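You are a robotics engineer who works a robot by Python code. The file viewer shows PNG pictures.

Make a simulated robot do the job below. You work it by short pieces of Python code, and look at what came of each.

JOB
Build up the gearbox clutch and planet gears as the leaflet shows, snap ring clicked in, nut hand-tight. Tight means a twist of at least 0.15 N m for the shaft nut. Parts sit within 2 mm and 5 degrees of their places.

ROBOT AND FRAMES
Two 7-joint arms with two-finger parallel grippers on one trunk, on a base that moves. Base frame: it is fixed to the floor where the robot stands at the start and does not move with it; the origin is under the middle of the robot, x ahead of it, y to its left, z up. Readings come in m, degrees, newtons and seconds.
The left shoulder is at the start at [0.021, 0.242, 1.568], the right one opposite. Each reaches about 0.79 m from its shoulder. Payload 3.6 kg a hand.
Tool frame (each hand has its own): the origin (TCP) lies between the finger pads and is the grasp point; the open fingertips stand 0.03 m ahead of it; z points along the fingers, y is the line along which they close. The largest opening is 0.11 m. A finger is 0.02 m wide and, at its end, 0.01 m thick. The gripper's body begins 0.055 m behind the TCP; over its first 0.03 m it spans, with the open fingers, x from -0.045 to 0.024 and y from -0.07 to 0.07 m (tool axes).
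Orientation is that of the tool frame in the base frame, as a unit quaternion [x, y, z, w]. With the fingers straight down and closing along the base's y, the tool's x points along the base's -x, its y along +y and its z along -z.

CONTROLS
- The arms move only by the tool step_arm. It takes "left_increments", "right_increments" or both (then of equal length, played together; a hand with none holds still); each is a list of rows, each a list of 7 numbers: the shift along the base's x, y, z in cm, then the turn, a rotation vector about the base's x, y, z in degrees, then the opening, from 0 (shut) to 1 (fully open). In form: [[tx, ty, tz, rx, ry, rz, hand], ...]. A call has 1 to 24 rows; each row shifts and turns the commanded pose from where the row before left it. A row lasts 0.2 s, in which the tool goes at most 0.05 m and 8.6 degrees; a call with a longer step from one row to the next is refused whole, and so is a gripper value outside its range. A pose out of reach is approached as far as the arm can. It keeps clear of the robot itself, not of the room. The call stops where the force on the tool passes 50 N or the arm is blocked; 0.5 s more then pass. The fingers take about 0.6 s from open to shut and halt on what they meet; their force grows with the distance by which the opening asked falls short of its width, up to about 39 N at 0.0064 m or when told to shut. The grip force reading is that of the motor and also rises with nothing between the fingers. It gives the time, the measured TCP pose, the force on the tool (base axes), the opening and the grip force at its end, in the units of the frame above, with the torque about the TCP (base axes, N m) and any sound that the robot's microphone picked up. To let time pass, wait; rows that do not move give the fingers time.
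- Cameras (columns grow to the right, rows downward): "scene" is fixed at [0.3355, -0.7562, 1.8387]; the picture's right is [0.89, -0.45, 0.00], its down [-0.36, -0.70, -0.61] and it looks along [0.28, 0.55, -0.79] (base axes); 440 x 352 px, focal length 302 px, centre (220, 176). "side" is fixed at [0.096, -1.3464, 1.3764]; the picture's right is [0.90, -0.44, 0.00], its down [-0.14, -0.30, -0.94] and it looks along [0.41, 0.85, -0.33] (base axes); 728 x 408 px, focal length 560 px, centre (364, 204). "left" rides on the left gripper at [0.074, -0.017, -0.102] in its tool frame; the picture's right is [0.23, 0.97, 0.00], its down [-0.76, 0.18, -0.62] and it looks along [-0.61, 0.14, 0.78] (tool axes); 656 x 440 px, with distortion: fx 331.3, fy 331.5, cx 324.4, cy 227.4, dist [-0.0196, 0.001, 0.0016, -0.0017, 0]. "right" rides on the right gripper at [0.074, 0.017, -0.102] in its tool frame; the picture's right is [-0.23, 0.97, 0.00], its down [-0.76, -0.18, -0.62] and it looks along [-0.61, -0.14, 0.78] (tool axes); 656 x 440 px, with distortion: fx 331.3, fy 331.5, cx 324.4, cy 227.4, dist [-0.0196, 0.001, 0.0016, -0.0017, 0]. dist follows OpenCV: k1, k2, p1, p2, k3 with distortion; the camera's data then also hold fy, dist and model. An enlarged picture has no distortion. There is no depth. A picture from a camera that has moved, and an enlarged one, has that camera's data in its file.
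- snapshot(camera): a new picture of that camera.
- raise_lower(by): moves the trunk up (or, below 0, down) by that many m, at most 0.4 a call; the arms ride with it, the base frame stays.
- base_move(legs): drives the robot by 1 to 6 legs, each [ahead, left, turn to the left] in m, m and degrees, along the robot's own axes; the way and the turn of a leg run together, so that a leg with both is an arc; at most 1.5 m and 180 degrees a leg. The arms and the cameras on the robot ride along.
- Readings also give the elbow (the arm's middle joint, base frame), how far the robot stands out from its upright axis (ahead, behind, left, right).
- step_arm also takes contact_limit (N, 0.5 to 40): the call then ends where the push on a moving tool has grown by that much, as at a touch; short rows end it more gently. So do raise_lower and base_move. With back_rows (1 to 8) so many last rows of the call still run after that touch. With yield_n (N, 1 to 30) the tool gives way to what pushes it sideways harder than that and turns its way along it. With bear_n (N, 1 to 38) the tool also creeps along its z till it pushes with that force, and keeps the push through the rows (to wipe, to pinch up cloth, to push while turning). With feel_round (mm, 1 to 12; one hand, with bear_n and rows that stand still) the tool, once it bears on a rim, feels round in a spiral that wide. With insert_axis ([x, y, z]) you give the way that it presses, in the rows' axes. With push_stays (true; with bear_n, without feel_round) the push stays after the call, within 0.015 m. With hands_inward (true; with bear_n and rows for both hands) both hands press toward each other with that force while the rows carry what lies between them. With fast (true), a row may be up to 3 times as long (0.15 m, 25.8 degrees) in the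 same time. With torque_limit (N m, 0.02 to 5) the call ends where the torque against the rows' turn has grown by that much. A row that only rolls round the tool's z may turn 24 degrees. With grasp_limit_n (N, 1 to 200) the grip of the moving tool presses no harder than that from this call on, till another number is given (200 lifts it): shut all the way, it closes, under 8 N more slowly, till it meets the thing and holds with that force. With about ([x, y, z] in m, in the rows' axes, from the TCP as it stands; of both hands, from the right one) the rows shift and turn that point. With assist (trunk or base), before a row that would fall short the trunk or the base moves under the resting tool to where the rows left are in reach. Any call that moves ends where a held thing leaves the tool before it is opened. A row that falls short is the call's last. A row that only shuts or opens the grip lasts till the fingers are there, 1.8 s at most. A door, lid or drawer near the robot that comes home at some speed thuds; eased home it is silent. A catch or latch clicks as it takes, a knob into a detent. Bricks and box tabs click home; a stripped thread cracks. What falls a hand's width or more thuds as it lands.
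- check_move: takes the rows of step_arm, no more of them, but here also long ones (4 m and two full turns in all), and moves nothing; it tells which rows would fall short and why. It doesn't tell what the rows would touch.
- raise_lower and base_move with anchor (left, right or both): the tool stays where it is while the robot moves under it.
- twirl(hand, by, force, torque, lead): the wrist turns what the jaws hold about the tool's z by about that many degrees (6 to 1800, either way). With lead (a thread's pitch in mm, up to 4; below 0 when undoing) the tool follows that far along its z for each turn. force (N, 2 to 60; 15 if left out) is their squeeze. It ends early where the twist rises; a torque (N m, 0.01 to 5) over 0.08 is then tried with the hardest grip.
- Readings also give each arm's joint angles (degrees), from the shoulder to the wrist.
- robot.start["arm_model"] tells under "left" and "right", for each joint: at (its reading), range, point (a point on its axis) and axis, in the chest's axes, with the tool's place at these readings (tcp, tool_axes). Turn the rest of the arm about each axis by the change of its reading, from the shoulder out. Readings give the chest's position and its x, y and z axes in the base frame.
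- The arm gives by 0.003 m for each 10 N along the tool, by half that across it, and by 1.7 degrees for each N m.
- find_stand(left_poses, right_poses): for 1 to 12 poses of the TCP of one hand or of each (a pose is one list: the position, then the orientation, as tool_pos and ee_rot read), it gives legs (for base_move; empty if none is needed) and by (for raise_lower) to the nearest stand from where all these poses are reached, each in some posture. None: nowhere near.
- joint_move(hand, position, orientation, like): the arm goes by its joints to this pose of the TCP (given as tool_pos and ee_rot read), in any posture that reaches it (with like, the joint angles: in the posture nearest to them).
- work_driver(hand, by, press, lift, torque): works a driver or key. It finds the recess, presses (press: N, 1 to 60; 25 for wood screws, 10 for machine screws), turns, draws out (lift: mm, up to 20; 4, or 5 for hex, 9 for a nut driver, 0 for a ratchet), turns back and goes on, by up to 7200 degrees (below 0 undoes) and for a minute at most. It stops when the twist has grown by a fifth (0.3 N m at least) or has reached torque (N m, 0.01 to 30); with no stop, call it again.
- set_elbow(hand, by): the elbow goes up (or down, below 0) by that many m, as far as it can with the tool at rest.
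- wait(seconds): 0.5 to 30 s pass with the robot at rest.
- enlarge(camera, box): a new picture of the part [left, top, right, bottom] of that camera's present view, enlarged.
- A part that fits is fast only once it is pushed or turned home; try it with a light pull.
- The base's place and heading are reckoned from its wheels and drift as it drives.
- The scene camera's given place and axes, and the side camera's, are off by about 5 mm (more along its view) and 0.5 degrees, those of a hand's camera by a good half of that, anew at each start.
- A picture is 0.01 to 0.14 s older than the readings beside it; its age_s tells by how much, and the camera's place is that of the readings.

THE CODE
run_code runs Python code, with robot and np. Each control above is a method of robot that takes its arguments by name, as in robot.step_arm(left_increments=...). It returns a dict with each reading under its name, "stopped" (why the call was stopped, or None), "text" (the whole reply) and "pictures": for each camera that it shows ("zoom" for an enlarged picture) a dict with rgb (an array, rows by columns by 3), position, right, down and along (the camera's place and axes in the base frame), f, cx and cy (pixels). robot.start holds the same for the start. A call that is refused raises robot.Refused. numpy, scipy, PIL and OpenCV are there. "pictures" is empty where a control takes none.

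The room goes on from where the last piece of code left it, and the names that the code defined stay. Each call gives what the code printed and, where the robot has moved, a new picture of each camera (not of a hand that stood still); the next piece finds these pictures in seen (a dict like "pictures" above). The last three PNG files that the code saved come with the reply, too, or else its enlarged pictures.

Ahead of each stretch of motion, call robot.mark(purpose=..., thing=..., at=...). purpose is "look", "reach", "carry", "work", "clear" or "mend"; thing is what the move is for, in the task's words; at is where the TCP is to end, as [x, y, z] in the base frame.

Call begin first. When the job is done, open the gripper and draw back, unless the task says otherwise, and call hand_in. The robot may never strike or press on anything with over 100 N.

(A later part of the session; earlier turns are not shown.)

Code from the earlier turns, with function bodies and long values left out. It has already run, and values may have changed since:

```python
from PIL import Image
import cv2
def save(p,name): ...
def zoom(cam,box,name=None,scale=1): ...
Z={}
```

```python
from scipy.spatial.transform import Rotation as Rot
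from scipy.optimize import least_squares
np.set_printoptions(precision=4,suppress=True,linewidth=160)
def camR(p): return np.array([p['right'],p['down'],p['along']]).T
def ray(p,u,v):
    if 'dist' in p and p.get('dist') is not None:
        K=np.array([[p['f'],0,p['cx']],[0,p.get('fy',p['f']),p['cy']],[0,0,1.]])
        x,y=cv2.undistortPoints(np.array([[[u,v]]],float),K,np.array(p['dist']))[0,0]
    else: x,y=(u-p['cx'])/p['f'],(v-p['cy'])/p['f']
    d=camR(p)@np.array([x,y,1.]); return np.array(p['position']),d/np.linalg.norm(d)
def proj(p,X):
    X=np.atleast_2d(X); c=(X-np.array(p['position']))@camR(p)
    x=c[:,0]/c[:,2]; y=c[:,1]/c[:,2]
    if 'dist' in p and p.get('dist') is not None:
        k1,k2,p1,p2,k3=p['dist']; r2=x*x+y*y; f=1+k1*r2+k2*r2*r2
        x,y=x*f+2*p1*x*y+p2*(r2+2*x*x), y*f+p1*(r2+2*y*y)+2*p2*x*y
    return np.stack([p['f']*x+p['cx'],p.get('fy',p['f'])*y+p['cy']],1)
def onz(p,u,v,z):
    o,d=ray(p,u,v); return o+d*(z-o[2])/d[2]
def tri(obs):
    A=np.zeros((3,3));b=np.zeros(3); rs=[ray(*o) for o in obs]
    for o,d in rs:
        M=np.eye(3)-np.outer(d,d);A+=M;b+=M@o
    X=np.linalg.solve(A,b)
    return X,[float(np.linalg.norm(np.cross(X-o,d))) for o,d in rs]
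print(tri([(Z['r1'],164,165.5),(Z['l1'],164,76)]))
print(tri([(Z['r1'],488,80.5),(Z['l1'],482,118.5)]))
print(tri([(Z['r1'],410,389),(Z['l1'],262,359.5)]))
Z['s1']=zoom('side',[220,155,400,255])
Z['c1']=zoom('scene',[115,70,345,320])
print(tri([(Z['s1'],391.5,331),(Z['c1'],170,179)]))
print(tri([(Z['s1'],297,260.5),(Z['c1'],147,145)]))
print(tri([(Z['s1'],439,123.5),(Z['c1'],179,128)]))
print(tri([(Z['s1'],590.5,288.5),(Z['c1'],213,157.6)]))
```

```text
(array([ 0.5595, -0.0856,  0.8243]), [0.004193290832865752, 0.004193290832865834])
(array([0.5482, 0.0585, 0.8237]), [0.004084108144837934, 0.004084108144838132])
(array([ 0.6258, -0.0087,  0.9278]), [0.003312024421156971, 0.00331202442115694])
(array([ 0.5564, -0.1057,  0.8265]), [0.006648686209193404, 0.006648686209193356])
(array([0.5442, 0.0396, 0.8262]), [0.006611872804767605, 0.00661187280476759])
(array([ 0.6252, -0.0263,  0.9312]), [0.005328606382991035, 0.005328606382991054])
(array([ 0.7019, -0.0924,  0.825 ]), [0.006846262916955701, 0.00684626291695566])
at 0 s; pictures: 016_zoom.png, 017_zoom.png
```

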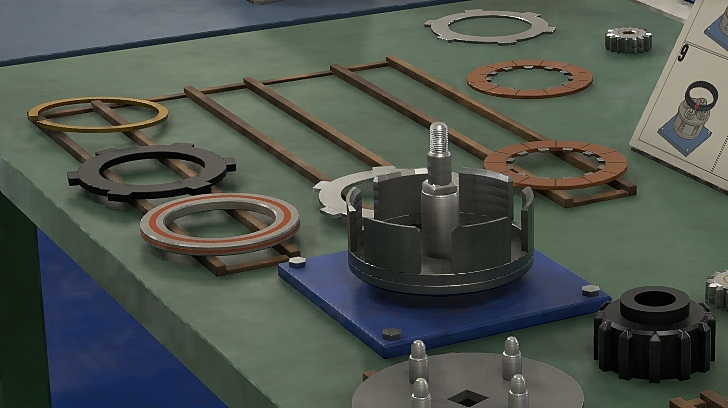

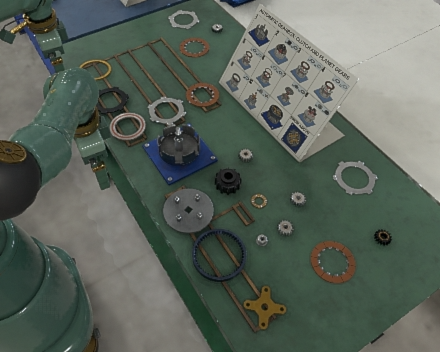

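```python
def ortho(p,x0,x1,y0,y1,z,res=0.0005):
    # picture: up = +x, right = -y
    xs=np.arange(x1,x0,-res); ys=np.arange(y1,y0,-res)
    X,Y=np.meshgrid(xs,ys,indexing='ij')
    P=np.stack([X.ravel(),Y.ravel(),np.full(X.size,z)],1)
    uv=proj(p,P).astype(np.float32)-0.5
    return cv2.remap(p['rgb'],uv[:,0].reshape(X.shape),uv[:,1].reshape(X.shape),cv2.INTER_CUBIC)
names={'snap':(287,208),'press':(335,300),'piston':(383,378),'steel1':(499,331),'fric1':(608,283),'fric2':(583,141),'steel2':(551,57),'pl4':(651,80),'pl1':(738,462),'hub':(684,548),'brg':(777,602),'pl2':(895,593),'pl3':(857,681),'nut':(786,720),'carrier':(566,629),'ring':(659,761),'spider':(794,920),'fric3':(1000,786),'steel3':(1066,533),'sun':(1149,708)}
for k,(u,v) in names.items():
    print(k,onz(Z['c1'],u/3,v/3,0.82))
for k,(u,v) in {'leafL':(660,245),'leafR':(903,486),'tabEdge1':(330,440),'tabEdge2':(700,1050)}.items(): print(k,onz(Z['c1'],u/3,v/3,0.812))
print(tri([(Z['c1'],1075/3,237/3),(robot.start['pictures']['side'],509,130)]))
print(tri([(Z['c1'],780/3,14/3),(robot.start['pictures']['side'],415,109)]))
```

```text
snap [0.5052 0.449  0.82  ]
press [0.506  0.2787 0.82  ]
piston [0.5135 0.1464 0.82  ]
steel1 [0.6499 0.1534 0.82  ]
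fric1 [0.7887 0.1657 0.82  ]
fric2 [0.872  0.4023 0.82  ]
steel2 [0.9099 0.5779 0.82  ]
pl4 [1.0052 0.4739 0.82  ]
pl1 [ 0.7922 -0.1191  0.82  ]
hub [ 0.6946 -0.1851  0.82  ]
brg [ 0.7427 -0.2762  0.82  ]
pl2 [ 0.8456 -0.3173  0.82  ]
pl3 [ 0.7639 -0.3777  0.82  ]
nut [ 0.6882 -0.3814  0.82  ]
carrier [ 0.5564 -0.2141  0.82  ]
ring [ 0.5721 -0.3652  0.82  ]
spider [ 0.6045 -0.5304  0.82  ]
fric3 [ 0.8169 -0.5138  0.82  ]
steel3 [ 1.0306 -0.3355  0.82  ]
sun [ 0.9769 -0.5145  0.82  ]
leafL [0.8741 0.2014 0.812 ]
leafR [ 0.9274 -0.2142  0.812 ]
tabEdge1 [0.4371 0.0987 0.812 ]
tabEdge2 [ 0.4939 -0.5785  0.812 ]
(array([ 1.0746, -0.1946,  1.0685]), [0.005046680066433329, 0.005046680066433479])
(array([1.0256, 0.2146, 1.0647]), [0.008863400195429633, 0.008863400195429246])
at 0 s; pictures: none, as the robot has not moved
```

```python
qd=[0,1,0,0]
def P(x,y,z,q=qd): return [x,y,z]+list(q)
tests={'drumL':dict(left_poses=[P(0.625,-0.01,0.90),P(0.625,-0.01,1.0),P(0.505,0.45,0.84),P(0.51,0.15,0.84),P(0.79,0.17,0.84)]),
'drumR':dict(right_poses=[P(0.625,-0.01,0.90),P(0.625,-0.01,1.0),P(0.69,-0.18,0.84),P(0.6,-0.53,0.84),P(0.556,-0.21,0.84)]),
'farL':dict(left_poses=[P(0.91,0.58,0.84),P(1.005,0.474,0.84)]),
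'farL+drum':dict(left_poses=[P(0.91,0.58,0.84),P(1.005,0.474,0.84),P(0.625,-0.01,0.90)]),
'farR':dict(right_poses=[P(1.03,-0.335,0.84),P(0.977,-0.51,0.84)]),
'farR+drum':dict(right_poses=[P(1.03,-0.335,0.84),P(0.977,-0.51,0.84),P(0.625,-0.01,0.90)]),
'all':dict(right_poses=[P(1.03,-0.335,0.84),P(0.977,-0.51,0.84),P(0.625,-0.01,0.90)],left_poses=[P(0.91,0.58,0.84),P(1.005,0.474,0.84),P(0.625,-0.01,0.90)]),
}
for k,v in tests.items():
    try:
        r=robot.find_stand(**v); print(k,r['text'])
    except robot.Refused as e: print(k,'refused',e)
```

```text
drumL legs: [[0.225, -0.075, 0.0]]
by: -0.4
drumR legs: [[0.15, 0.0, 0.0]]
by: -0.4
farL legs: [[0.15, 0.525, 0.0], [0.0, 0.0, -60.0]]
by: -0.6
farL+drum legs: [[0.15, 0.45, 0.0], [0.0, 0.0, -60.0]]
by: -0.6
farR legs: [[0.225, -0.375, 0.0], [0.0, 0.0, 60.0]]
by: -0.6
farR+drum legs: [[0.225, -0.375, 0.0], [0.0, 0.0, 60.0]]
by: -0.6
all legs: None
by: None
at 0 s; pictures: scene, side
```

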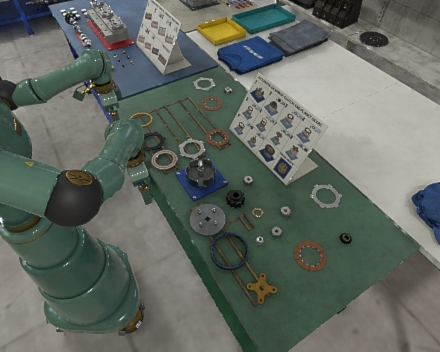

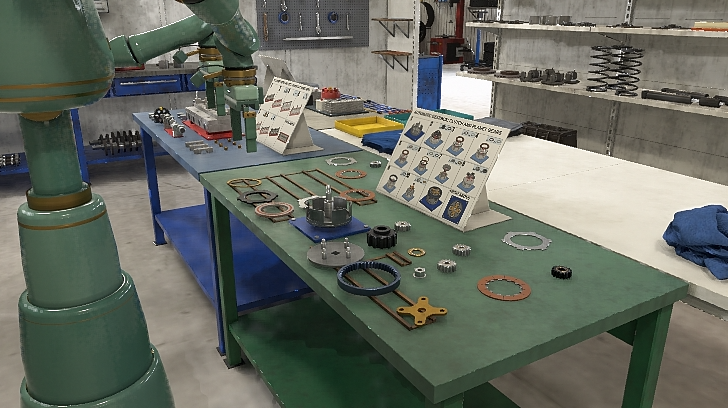

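```python
for x in [0.5,0.55,0.6,0.63,0.66,0.7,0.75,0.8,0.85,0.9]:
    r=robot.find_stand(left_poses=[P(x,0.242,0.84)]); print(x,r['text'].replace('\n',' '))
print(r.keys())
r=robot.check_move(left_increments=[[25,0,-28,0,0,0,1]]); print(r['text'])
```

```text
0.5 legs: [] by: -0.4
0.55 legs: [] by: -0.5
0.6 legs: [] by: -0.5
0.63 legs: [] by: -0.6
0.66 legs: [[0.075, 0.0, 0.0]] by: -0.5
0.7 legs: [[0.075, 0.0, 0.0]] by: -0.6
0.75 legs: [[0.15, 0.0, 0.0]] by: -0.5
0.8 legs: [[0.225, 0.0, 0.0]] by: -0.5
0.85 legs: [[0.225, 0.0, 0.0], [0.0, 0.0, -15.0]] by: -0.5
0.9 legs: [[0.225, 0.0, 0.0], [0.0, 0.0, -30.0]] by: -0.5
dict_keys(['stopped', 'text', 'legs', 'by', 'pictures'])
left hand would fall short: row 1 (row 1: the arm is stretched; short by 0.209 m and 0.0 degrees; the last pose is in reach with the trunk moved by -0.45 m; with assist the robot looks for a place from which the rows are in reach)
at 0 s; pictures: scene, side
```

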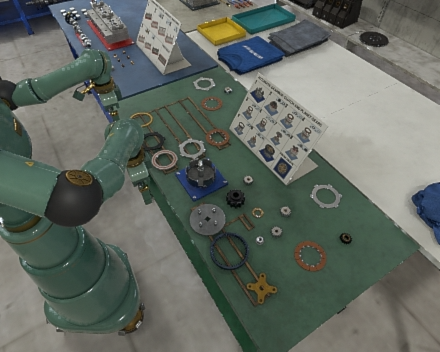

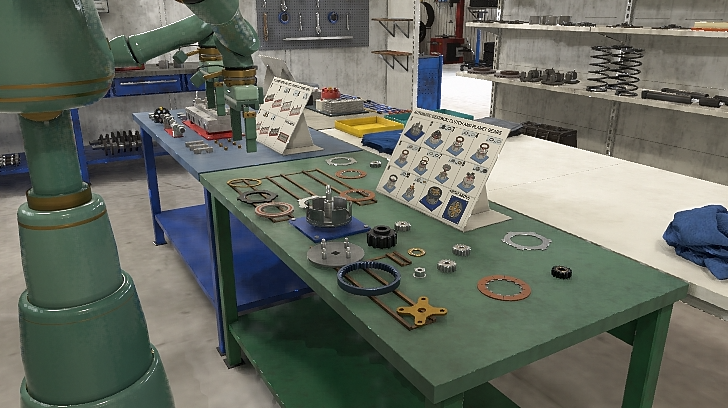

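```python
Z['sd']=zoom('side',[298,180,360,232],'l1.png',2)
Z['cd']=zoom('scene',[170,148,230,204],'l2.png',3)
Z['ld']=zoom('left',[160,168,232,254],'l3.png',2)
```

```text
at 0 s; pictures: l1.png, l2.png, l3.png
```

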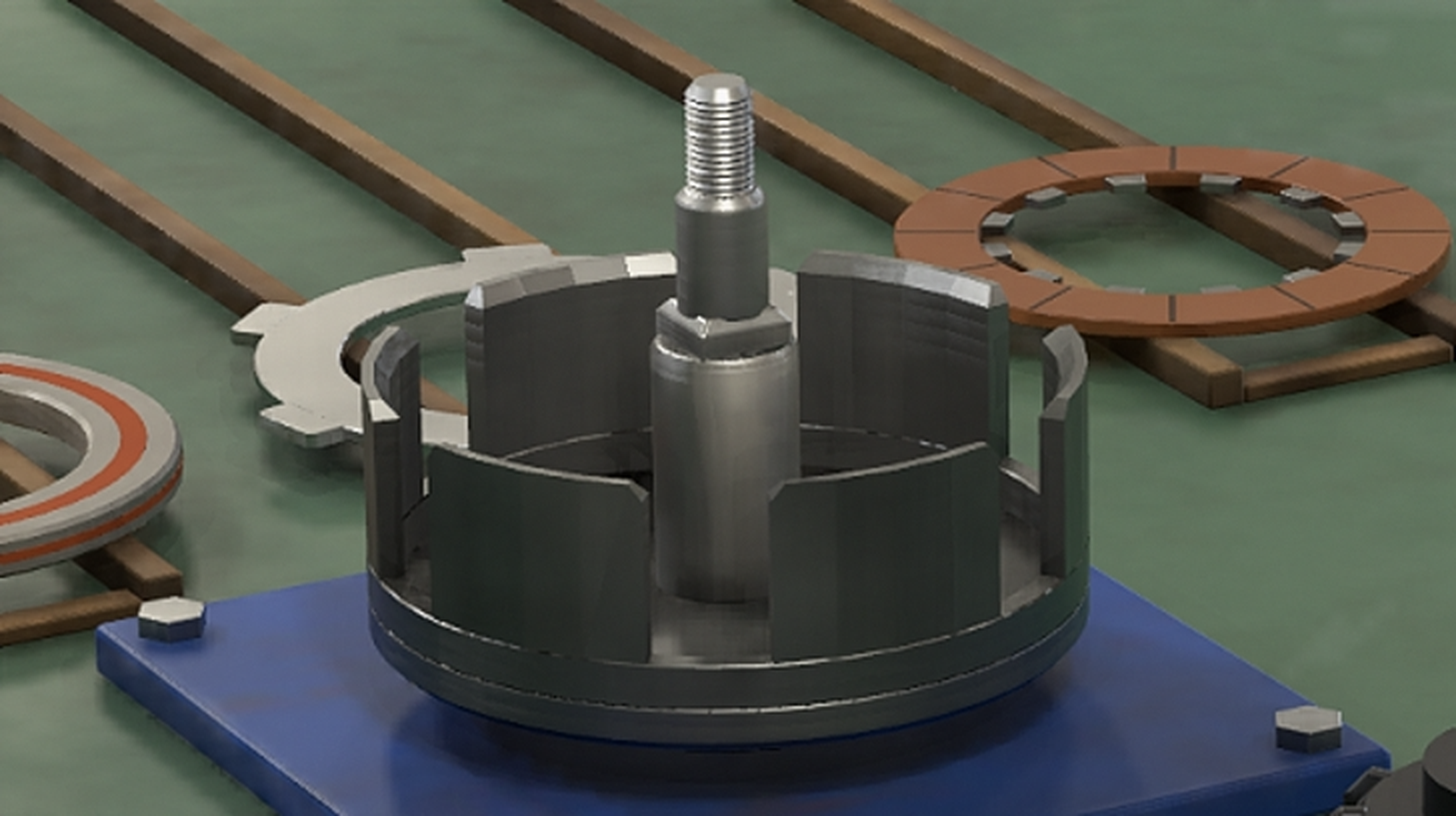

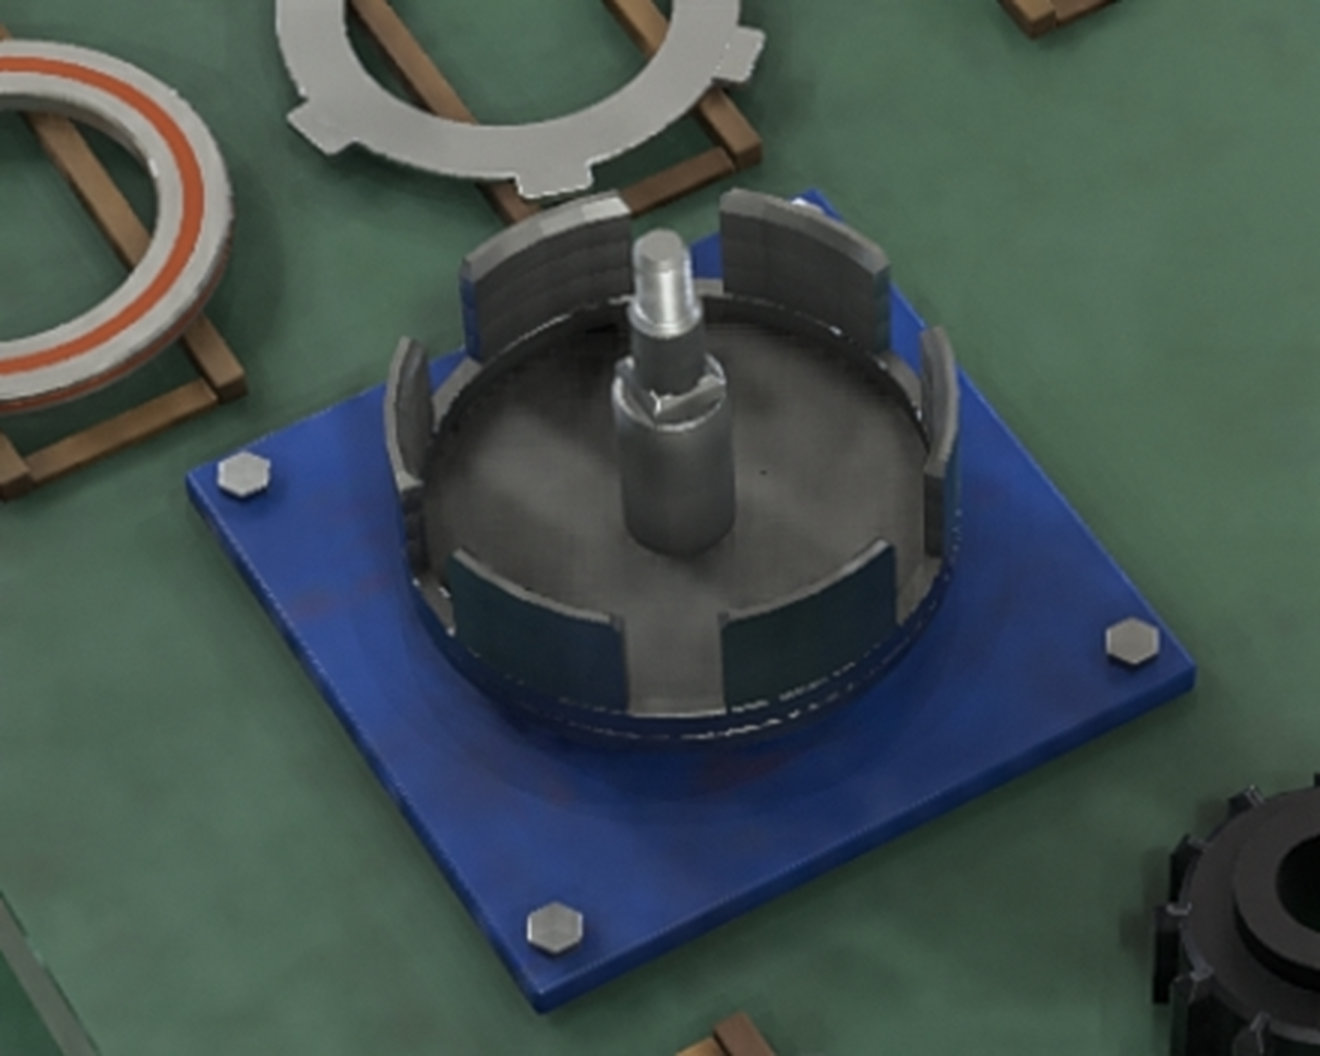

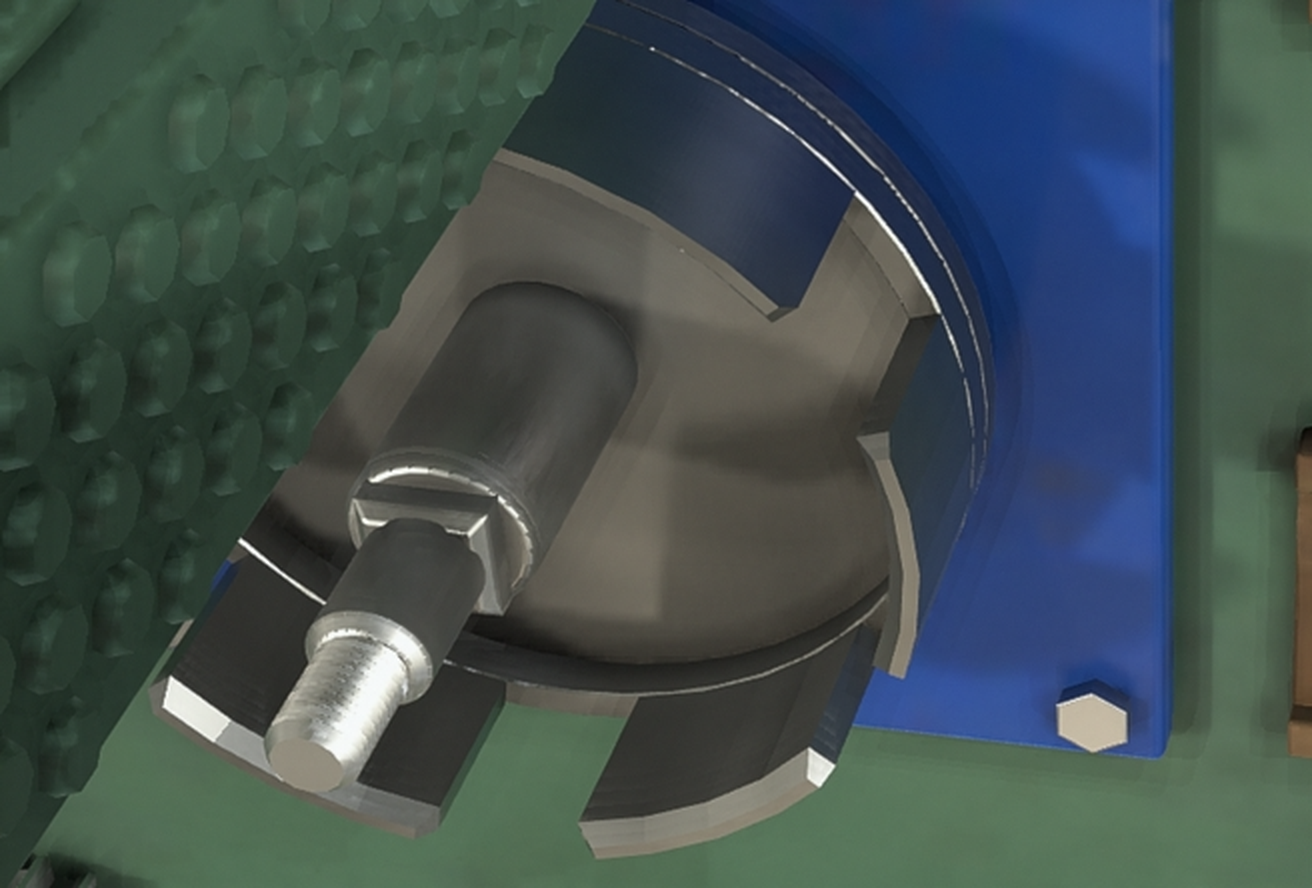

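```python
Z['l2']=zoom('left',[245,105,455,275],'l1.png',2)
Z['l3']=zoom('left',[400,120,570,250],'l2.png',2)
Z['s2']=zoom('side',[222,172,302,226],'l3.png',2)
```

```text
at 0 s; pictures: l1.png, l2.png, l3.png
```

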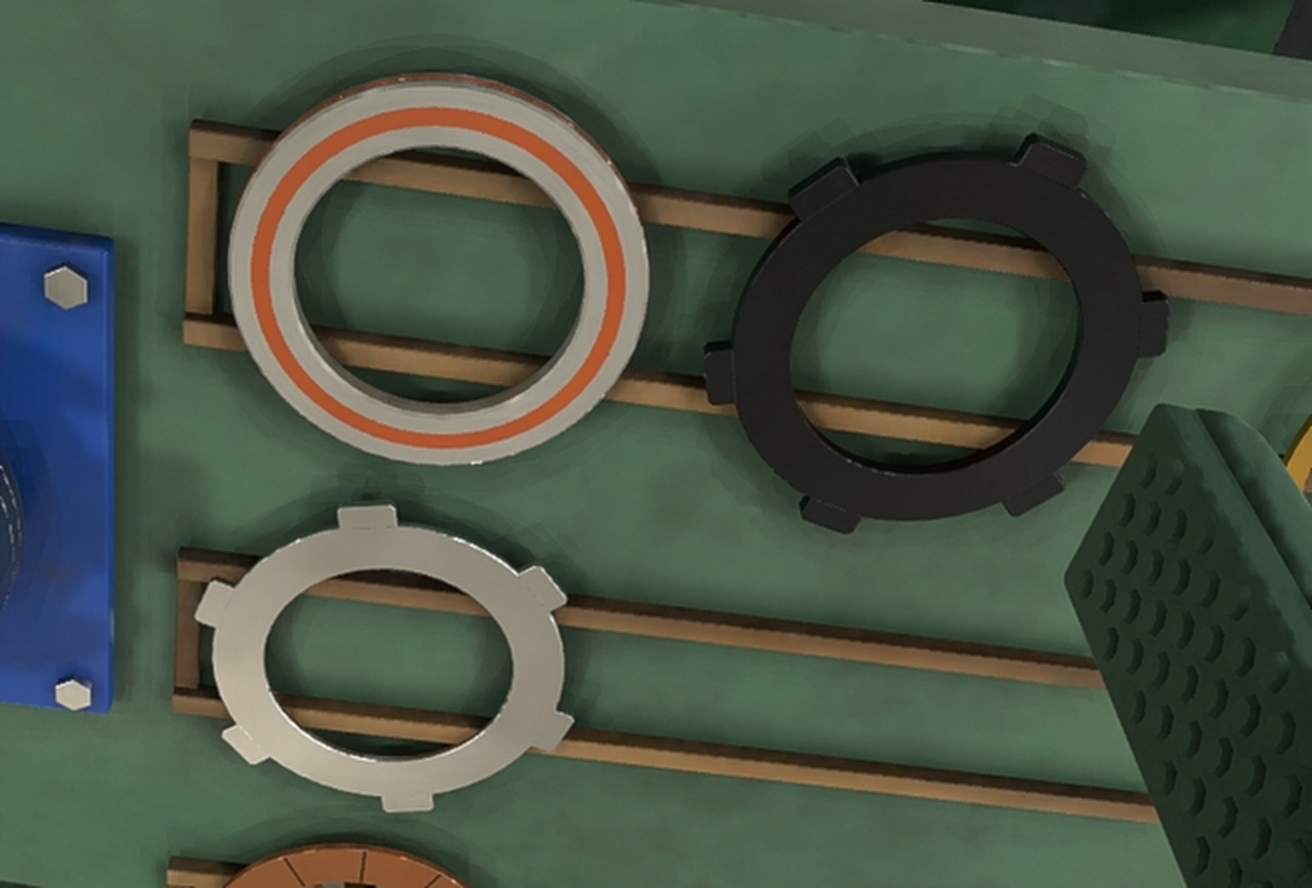

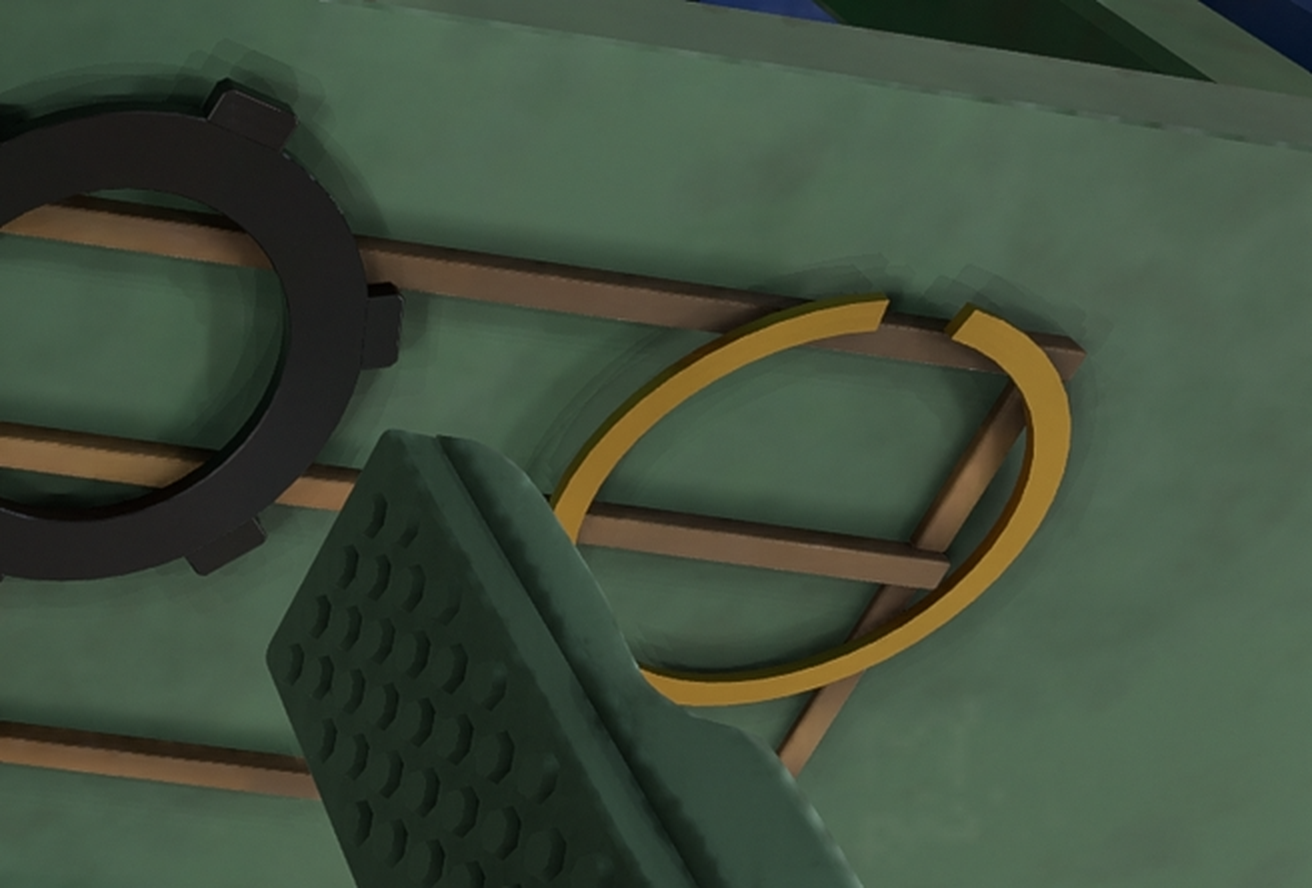

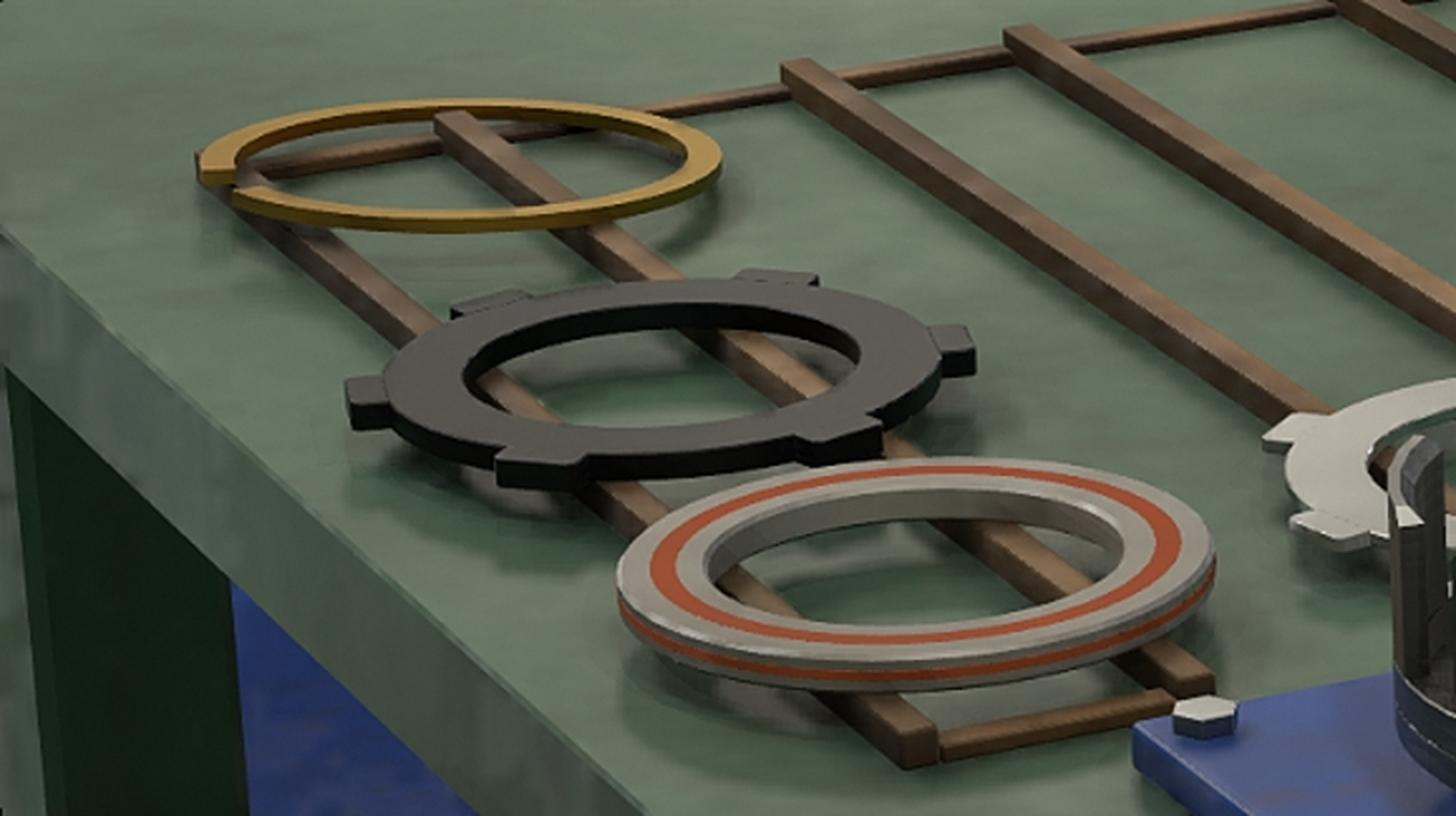

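```python
Z['s3']=zoom('side',[304,222,404,272],'l1.png',2)
Z['s4']=zoom('side',[385,240,475,335],'l2.png',2)
Z['c2']=zoom('scene',[185,170,295,258],'l3.png',3)
```

```text
at 0 s; pictures: l1.png, l2.png, l3.png
```

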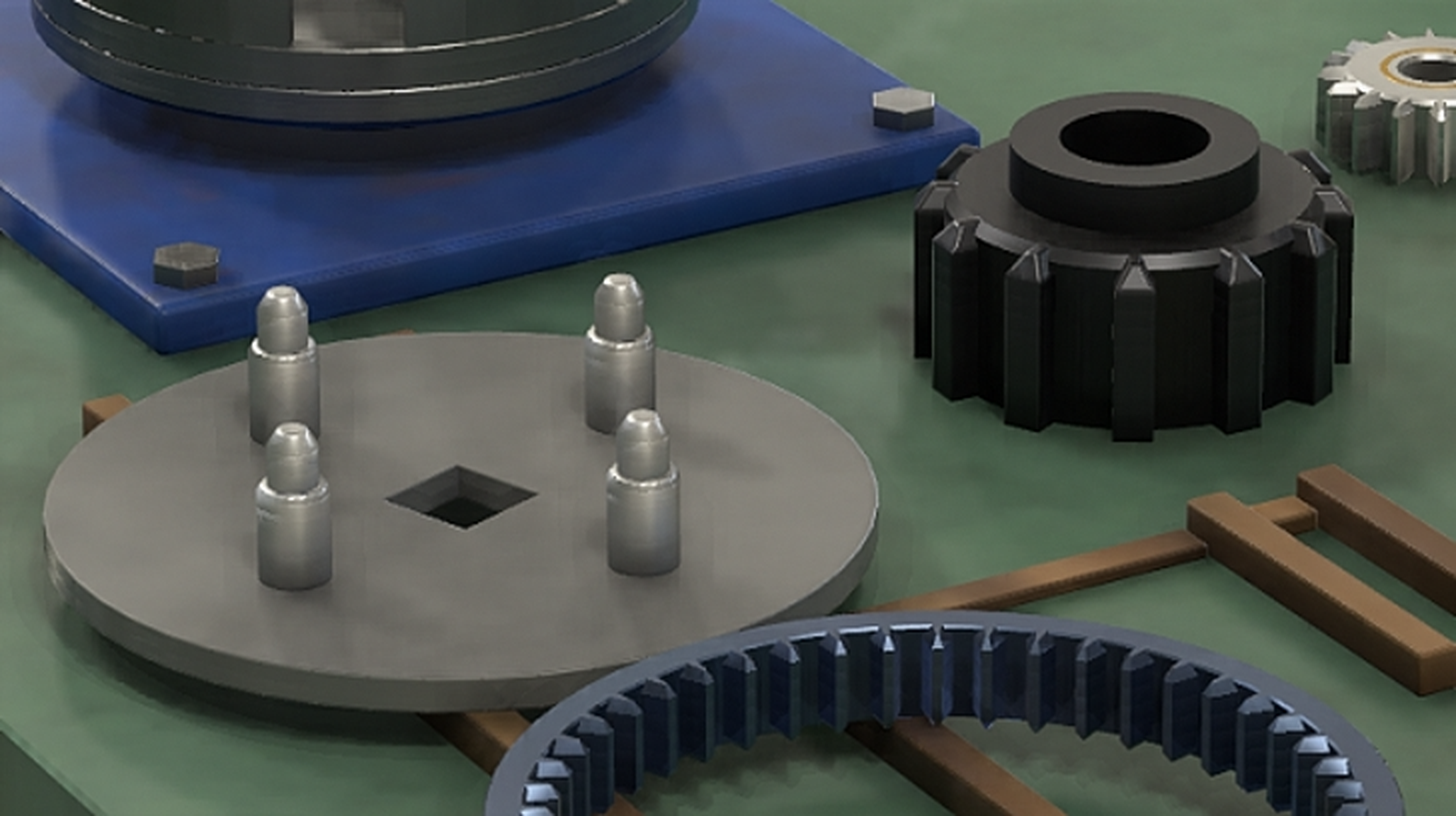

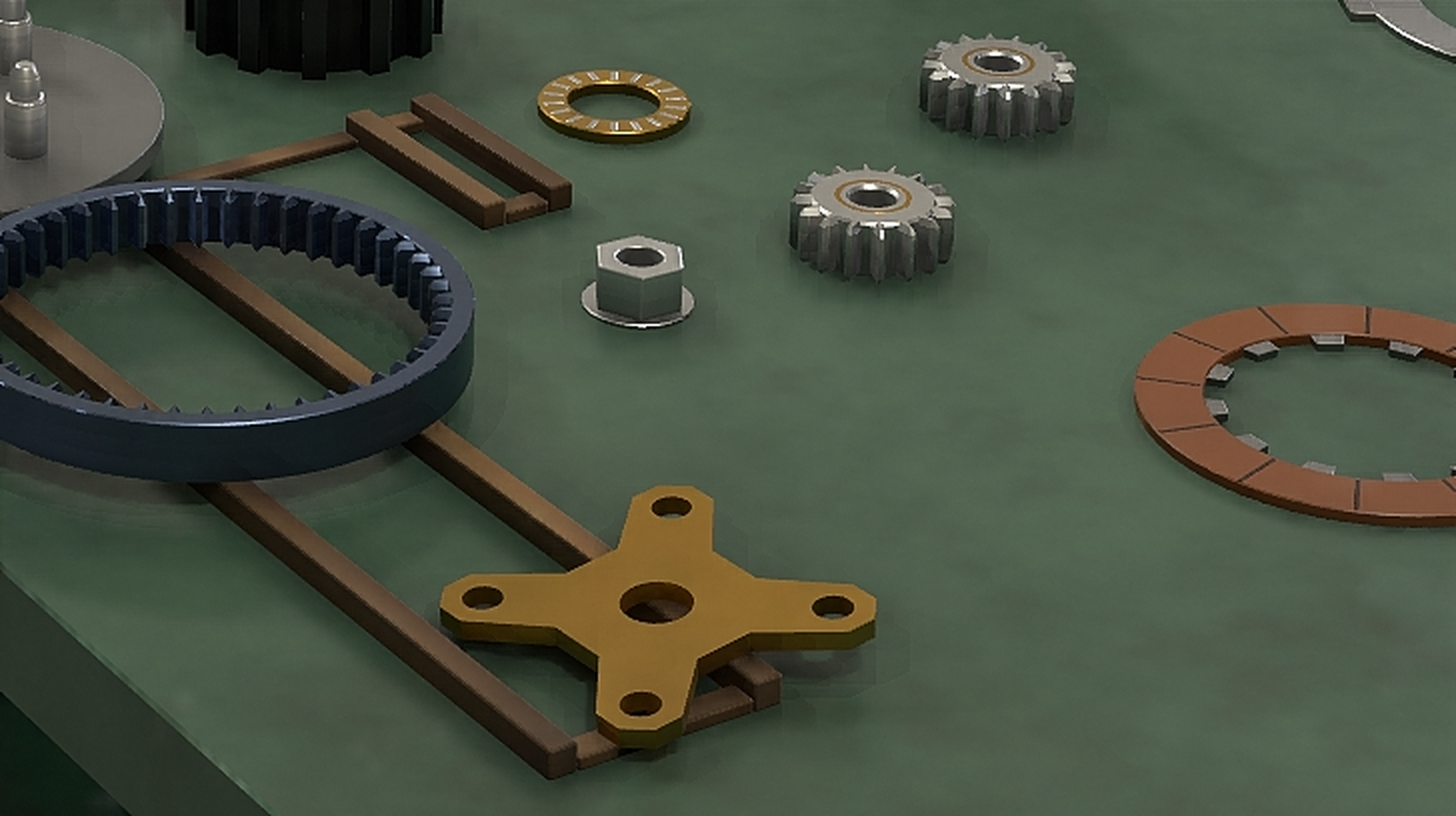

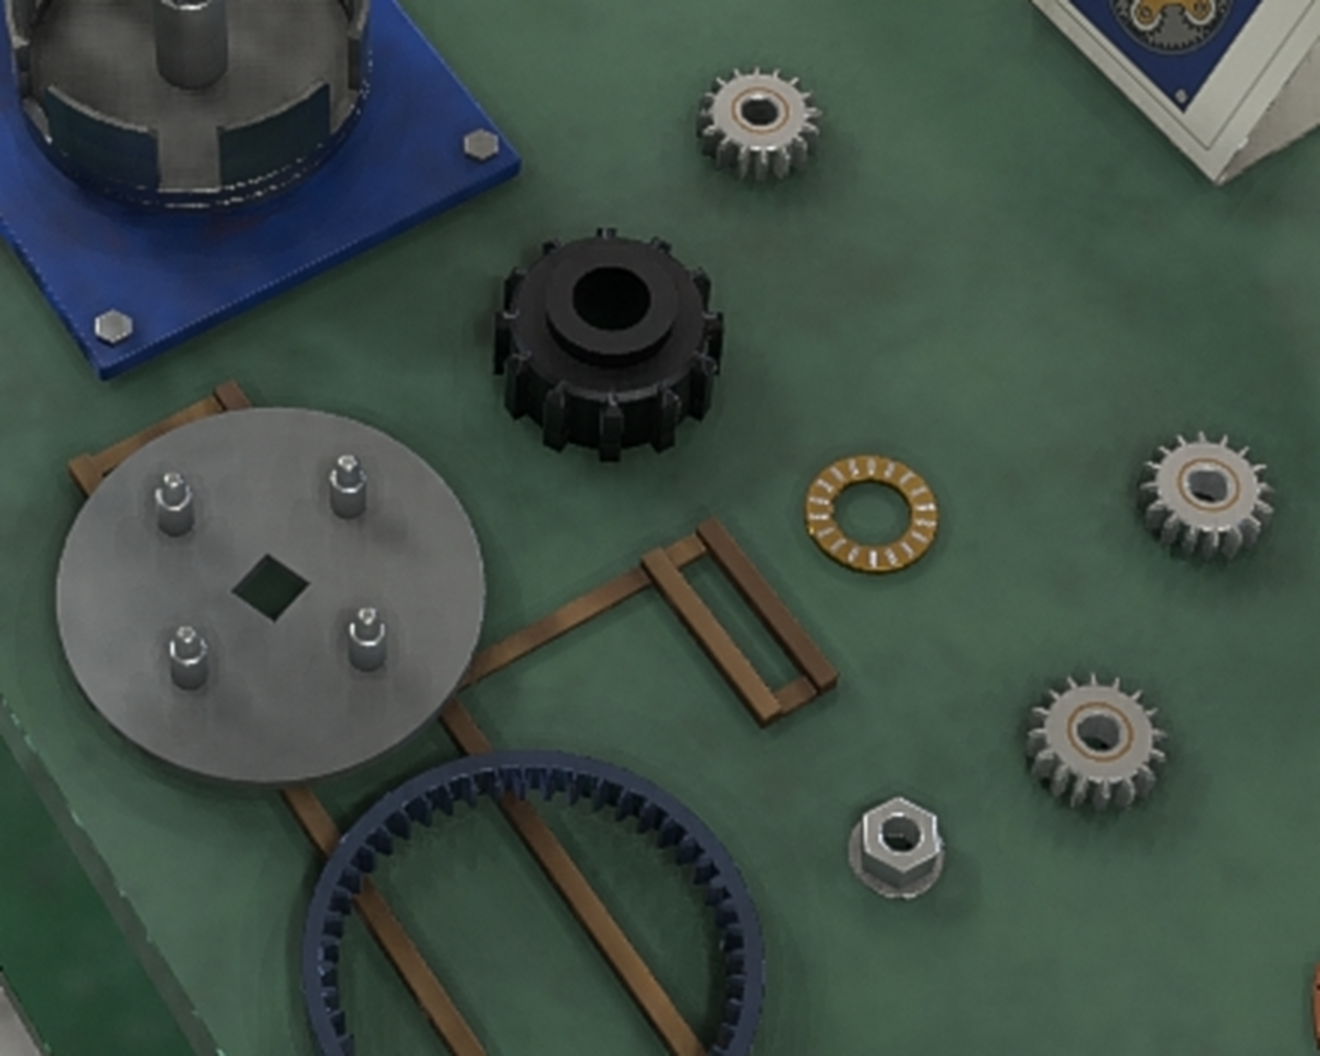

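```python
CAMN={'r':'right','l':'left','s':'side','c':'scene'}
for k in Z: Z[k]['cam']=CAMN[k[0]]
def zoom(cam,box,name=None,scale=1):
    r=robot.enlarge(camera=cam,box=[int(round(b)) for b in box]); p=r['pictures']['zoom']; p['cam']=cam
    if name:
        im=Image.fromarray(p['rgb'])
        if scale!=1: im=im.resize((int(im.width*scale),int(im.height*scale)),Image.LANCZOS)
        im.save(name)
    return p
CAL={c:np.zeros(6) for c in ['right','left','side','scene']}
def cor(p,cal=None,extra=None):
    c=(CAL if cal is None else cal)[p['cam']]
    R=camR(p); u,s,vt=np.linalg.svd(R); R=u@vt
    q=dict(p); pos=np.array(p['position'])+R@c[:3]; R2=R@Rot.from_rotvec(c[3:6]).as_matrix()
    if extra is not None:
        pos=pos+extra[:3]; R2=Rot.from_rotvec(extra[3:6]).as_matrix()@R2
    q['position']=pos; q['right'],q['down'],q['along']=R2.T
    return q
OBS={
'B1':[('r1',328,331),('l1',327,152),('s3',186,254),('cd',555,927),('r2',1100,185),('c2',113,326)],
'B2':[('r1',976,161),('l1',964,238),('l2',66,287),('sd',172,610),('cd',244,473),('s2',1205,710)],
'B3':[('r1',406,749),('sd',1309,718),('s3',904,97),('cd',1132,641),('c2',481,144),('r2',1169,557)],
'B4':[('l1',972,698),('ld',1092,722),('l2',73,694)],
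'ST':[('r1',822,778),('l1',524,719),('ld',307,765),('sd',717,80),('cd',660,247)],
'Q1':[('s3',386,499),('c2',231,591),('r2',695,237)],
'Q2':[('s3',458,465),('c2',268,553),('r2',733,278)],
'Q3':[('s3',538,494),('c2',310,584),('r2',684,310)],
'Q4':[('s3',466,529),('c2',273,622),('r2',646,270)],
'P1':[('s3',282,289),('c2',173,479),('r2',811,253)],
'P2':[('s3',618,277),('c2',347,461),('r2',775,417)],
'P3':[('s3',292,427),('c2',187,633),('r2',599,230)],
'P4':[('s3',642,413),('c2',366,614),('r2',577,397)],
'hub':[('s3',1135,137),('c2',611,297),('r2',888,662)],
'brg':[('s4',615,101),('c2',872,511),('r2',644,715)],
'nut':[('s4',640,257),('c2',901,832),('r2',304,677)],
'pl3':[('s4',874,196),('c2',1099,731),('r2',375,812)],
'pl2':[('s4',999,62),('c2',1208,484)],
'snapA':[('l3',889,301),('s2',233,194)],
'snapB':[('l3',975,310),('s2',201,168)],
}
sc=lambda k: 3. if k[0]=='c' else 2.
pn=list(OBS); cn=list(CAL)
X0=[]
for n in pn:
    o=[(Z[k],u/sc(k),v/sc(k)) for k,u,v in OBS[n]]
    X0.append(tri(o)[0] if n!='B4' else onz(*o[0],0.824))
SIG={'right':(0.003,0.3),'left':(0.003,0.3),'side':(0.005,0.5),'scene':(0.005,0.5)}
def resBA(x,verbose=False):
    cal={c:x[6*i:6*i+6] for i,c in enumerate(cn)}; X=x[24:].reshape(-1,3); r=[]
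    C={k:cor(Z[k],cal) for k in Z}
    for n,Xn in zip(pn,X):
        for k,u,v in OBS[n]:
            e=(proj(C[k],Xn)[0]*sc(k)-[u,v])/1.0; r+=list(e)
            if verbose and np.abs(e).max()>1.5: print(n,k,e)
    for c in cn:
        s=SIG[c]; r+=list(cal[c][:3]/s[0]*np.array([1,1,0.5 if c in('side','scene') else 1]))+list(cal[c][3:]/np.radians(s[1]))
    zb=X[:4,2]; r+=list((zb-zb.mean())/0.0001)
    zq=X[5:9,2]; r+=list((zq-zq.mean())/0.0002)
    r.append((X[pn.index('pl2'),2]-X[pn.index('pl3'),2])/0.0001)
    r+=list((X[4,:2]-X[:4,:2].mean(0))/0.0002)
    return np.array(r)
s=least_squares(resBA,np.r_[np.zeros(24),np.ravel(X0)],loss='soft_l1',x_scale=0.001)
resBA(s.x,True)
for i,c in enumerate(cn): CAL[c]=s.x[6*i:6*i+6].copy(); print(c,CAL[c][:3]*1000,np.degrees(CAL[c][3:]))
PT=dict(zip(pn,s.x[24:].reshape(-1,3)))
for n in pn: print(n,PT[n])
print([np.linalg.norm(PT[a]-PT[b]) for a,b in [('B1','B2'),('B1','B3'),('B2','B4'),('B3','B4'),('P1','P4'),('P2','P3'),('Q1','Q2'),('Q2','Q3')]])
```

```text
B2 s2 [-0.1179 -1.5451]
ST r1 [0.4301 2.1606]
ST l1 [0.4002 3.5088]
ST ld [-0.1549 -1.9656]
Q4 c2 [ 1.8373 -0.4381]
right [-3.7977 -2.2379 -3.1307] [-0.0387 -0.1268 -0.0563]
left [0.7651 2.2649 1.9777] [-0.2362 -0.0759 -0.2405]
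side [-0.5215  0.808   3.3378] [-0.0292 -0.1456  0.0451]
scene [ 2.9144 -1.3653  5.3299] [0.4226 0.2717 0.1639]
B1 [ 0.5657 -0.0883  0.8166]
B2 [0.5534 0.0589 0.8166]
B3 [ 0.7126 -0.0762  0.8166]
B4 [0.7006 0.0712 0.8166]
ST [ 0.633  -0.0087  0.9234]
Q1 [ 0.5576 -0.1998  0.8164]
Q2 [ 0.5738 -0.1923  0.8163]
Q3 [ 0.5812 -0.2085  0.8163]
Q4 [ 0.5651 -0.216   0.8163]
P1 [ 0.5527 -0.1681  0.8428]
P2 [ 0.6054 -0.1875  0.8426]
P3 [ 0.5332 -0.2209  0.8425]
P4 [ 0.5859 -0.2405  0.8426]
hub [ 0.7118 -0.1705  0.8431]
brg [ 0.7611 -0.2625  0.8056]
nut [ 0.7045 -0.3698  0.8157]
pl3 [ 0.7778 -0.3689  0.8175]
pl2 [ 0.86   -0.3095  0.8175]
snapA [0.4646 0.454  0.8169]
snapB [0.4618 0.4718 0.8183]
[np.float64(0.14772758851068687), np.float64(0.14746428996013977), np.float64(0.1476781091589965), np.float64(0.1478690858134668), np.float64(0.07963029570335875), np.float64(0.0795067382701217), np.float64(0.01784839579385217), np.float64(0.01786013238278195)]
at 0 s; pictures: none, as the robot has not moved
```

```python
def resBA2(x):
    X=x[24:].reshape(-1,3); g=lambda n:X[pn.index(n)]
    return np.r_[resBA(x),(np.linalg.norm(g('P1')-g('P4'))-0.08)/0.0001,(np.linalg.norm(g('P2')-g('P3'))-0.08)/0.0001]
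s=least_squares(resBA2,s.x,loss='soft_l1',x_scale=0.001)
for i,c in enumerate(cn): CAL[c]=s.x[6*i:6*i+6].copy(); print(c,CAL[c][:3]*1000,np.degrees(CAL[c][3:]))
PT=dict(zip(pn,s.x[24:].reshape(-1,3)))
for n in ['B1','B2','ST','Q1','P1','hub','brg','nut','pl3']: print(n,PT[n])
def circ(c,r,n=120,a0=0,a1=360,Rm=None):
    a=np.radians(np.linspace(a0,a1,n,endpoint=(a1-a0)<360))
    L=np.stack([r*np.cos(a),r*np.sin(a),0*a],1)
    return np.array(c)+(L if Rm is None else L@Rm.T)
def show(p,name,curves=(),pts=(),scale=2,crop=None,gamma=1.0):
    im=p['rgb']
    if gamma!=1: im=(255*(im/255.)**gamma).astype(np.uint8)
    im=cv2.resize(im,None,fx=scale,fy=scale,interpolation=cv2.INTER_CUBIC).copy()
    cols=[(255,0,0),(0,255,255),(255,255,0),(255,0,255),(0,255,0),(255,128,0)]
    for i,c in enumerate(curves):
        uv=proj(p,c)*scale-0.5
        for q in uv:
            if np.all(np.abs(q)<1e4): cv2.circle(im,(int(round(q[0]*16)),int(round(q[1]*16))),16,cols[i%6],-1,cv2.LINE_AA,4)
    for i,P_ in enumerate(pts):
        for q in np.atleast_2d(P_)*scale-0.5: cv2.circle(im,(int(round(q[0]*16)),int(round(q[1]*16))),14,cols[(i+4)%6],-1,cv2.LINE_AA,4)
    if crop is not None: im=im[crop[1]:crop[3],crop[0]:crop[2]]
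    Image.fromarray(im).save(name)
# side view of the drum: back-project onto the vertical plane through the axis
C0=PT['ST'].copy()
sd=cor(Z['sd'])
def onplane(p,u,v,c):
    o,d=ray(p,u,v); n=np.array(c)-o; n[2]=0; n/=np.linalg.norm(n); X=o+d*((np.array(c)-o)@n)/(d@n)
    t=np.cross(n,[0,0,1]); return (X-np.array(c))@t, X[2]
def oncyl(p,u,v,c,r,far=False):
    o,d=ray(p,u,v); e=o[:2]-np.array(c)[:2]; a=d[:2]@d[:2]; b=2*e@d[:2]; cc=e@e-r*r; t=(-b+(1 if far else -1)*np.sqrt(max(b*b-4*a*cc,0)))/(2*a); X=o+d*t
    return np.degrees(np.arctan2(X[1]-c[1],X[0]-c[0])),X[2]
for n,(u,v) in {'outL':(364,430),'outR':(1089,430),'shL':(651,400),'shR':(799,400),'midL':(676,250),'midR':(768,250),'thL':(685,130),'thR':(753,130),'sh top L':(651,350),'mid top':(676,201),'thr bottom':(686,188),'sq L top':(657,312),'sq L bot':(657,336)}.items(): print(n,onplane(sd,u/2,v/2,C0))
```

```text
right [-3.7825 -2.4869 -3.1377] [-0.0424 -0.1397 -0.0476]
left [1.7087 2.6126 2.2416] [-0.2147 -0.0582 -0.2181]
side [ 0.2124  1.614  -1.8458] [-0.0459 -0.1203  0.0475]
scene [ 3.5379 -1.2739  1.8382] [0.4112 0.3008 0.1715]
B1 [ 0.5667 -0.0881  0.8147]
B2 [0.5544 0.0598 0.8147]
ST [ 0.6343 -0.0081  0.9219]
Q1 [ 0.5586 -0.2001  0.8145]
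P1 [ 0.5536 -0.1682  0.841 ]
hub [ 0.7135 -0.1707  0.8414]
brg [ 0.763  -0.2631  0.8037]
nut [ 0.706  -0.3709  0.8139]
pl3 [ 0.7796 -0.37    0.8157]
outL (np.float64(-0.06265635923755003), np.float64(0.8597777384980628))
outR (np.float64(0.06330806944998703), np.float64(0.8565611888890902))
shL (np.float64(-0.01282924202784464), np.float64(0.864045632641397))
shR (np.float64(0.01285342474379389), np.float64(0.8633964336517829))
midL (np.float64(-0.007831585662529752), np.float64(0.8914283217229003))
midR (np.float64(0.008038063472519615), np.float64(0.8910474724852254))
thL (np.float64(-0.005762176089829108), np.float64(0.9131524080581088))
thR (np.float64(0.005911733273511016), np.float64(0.9128840686420892))
sh top L (np.float64(-0.012598563131210352), np.float64(0.8732441055175113))
mid top (np.float64(-0.007616493041608747), np.float64(0.9003384346963306))
thr bottom (np.float64(-0.0058399430270210054), np.float64(0.9026561813375696))
sq L top (np.float64(-0.01138747826962571), np.float64(0.8801850927668649))
sq L bot (np.float64(-0.011496772128929625), np.float64(0.875787470530893))
at 0 s; pictures: none, as the robot has not moved
```

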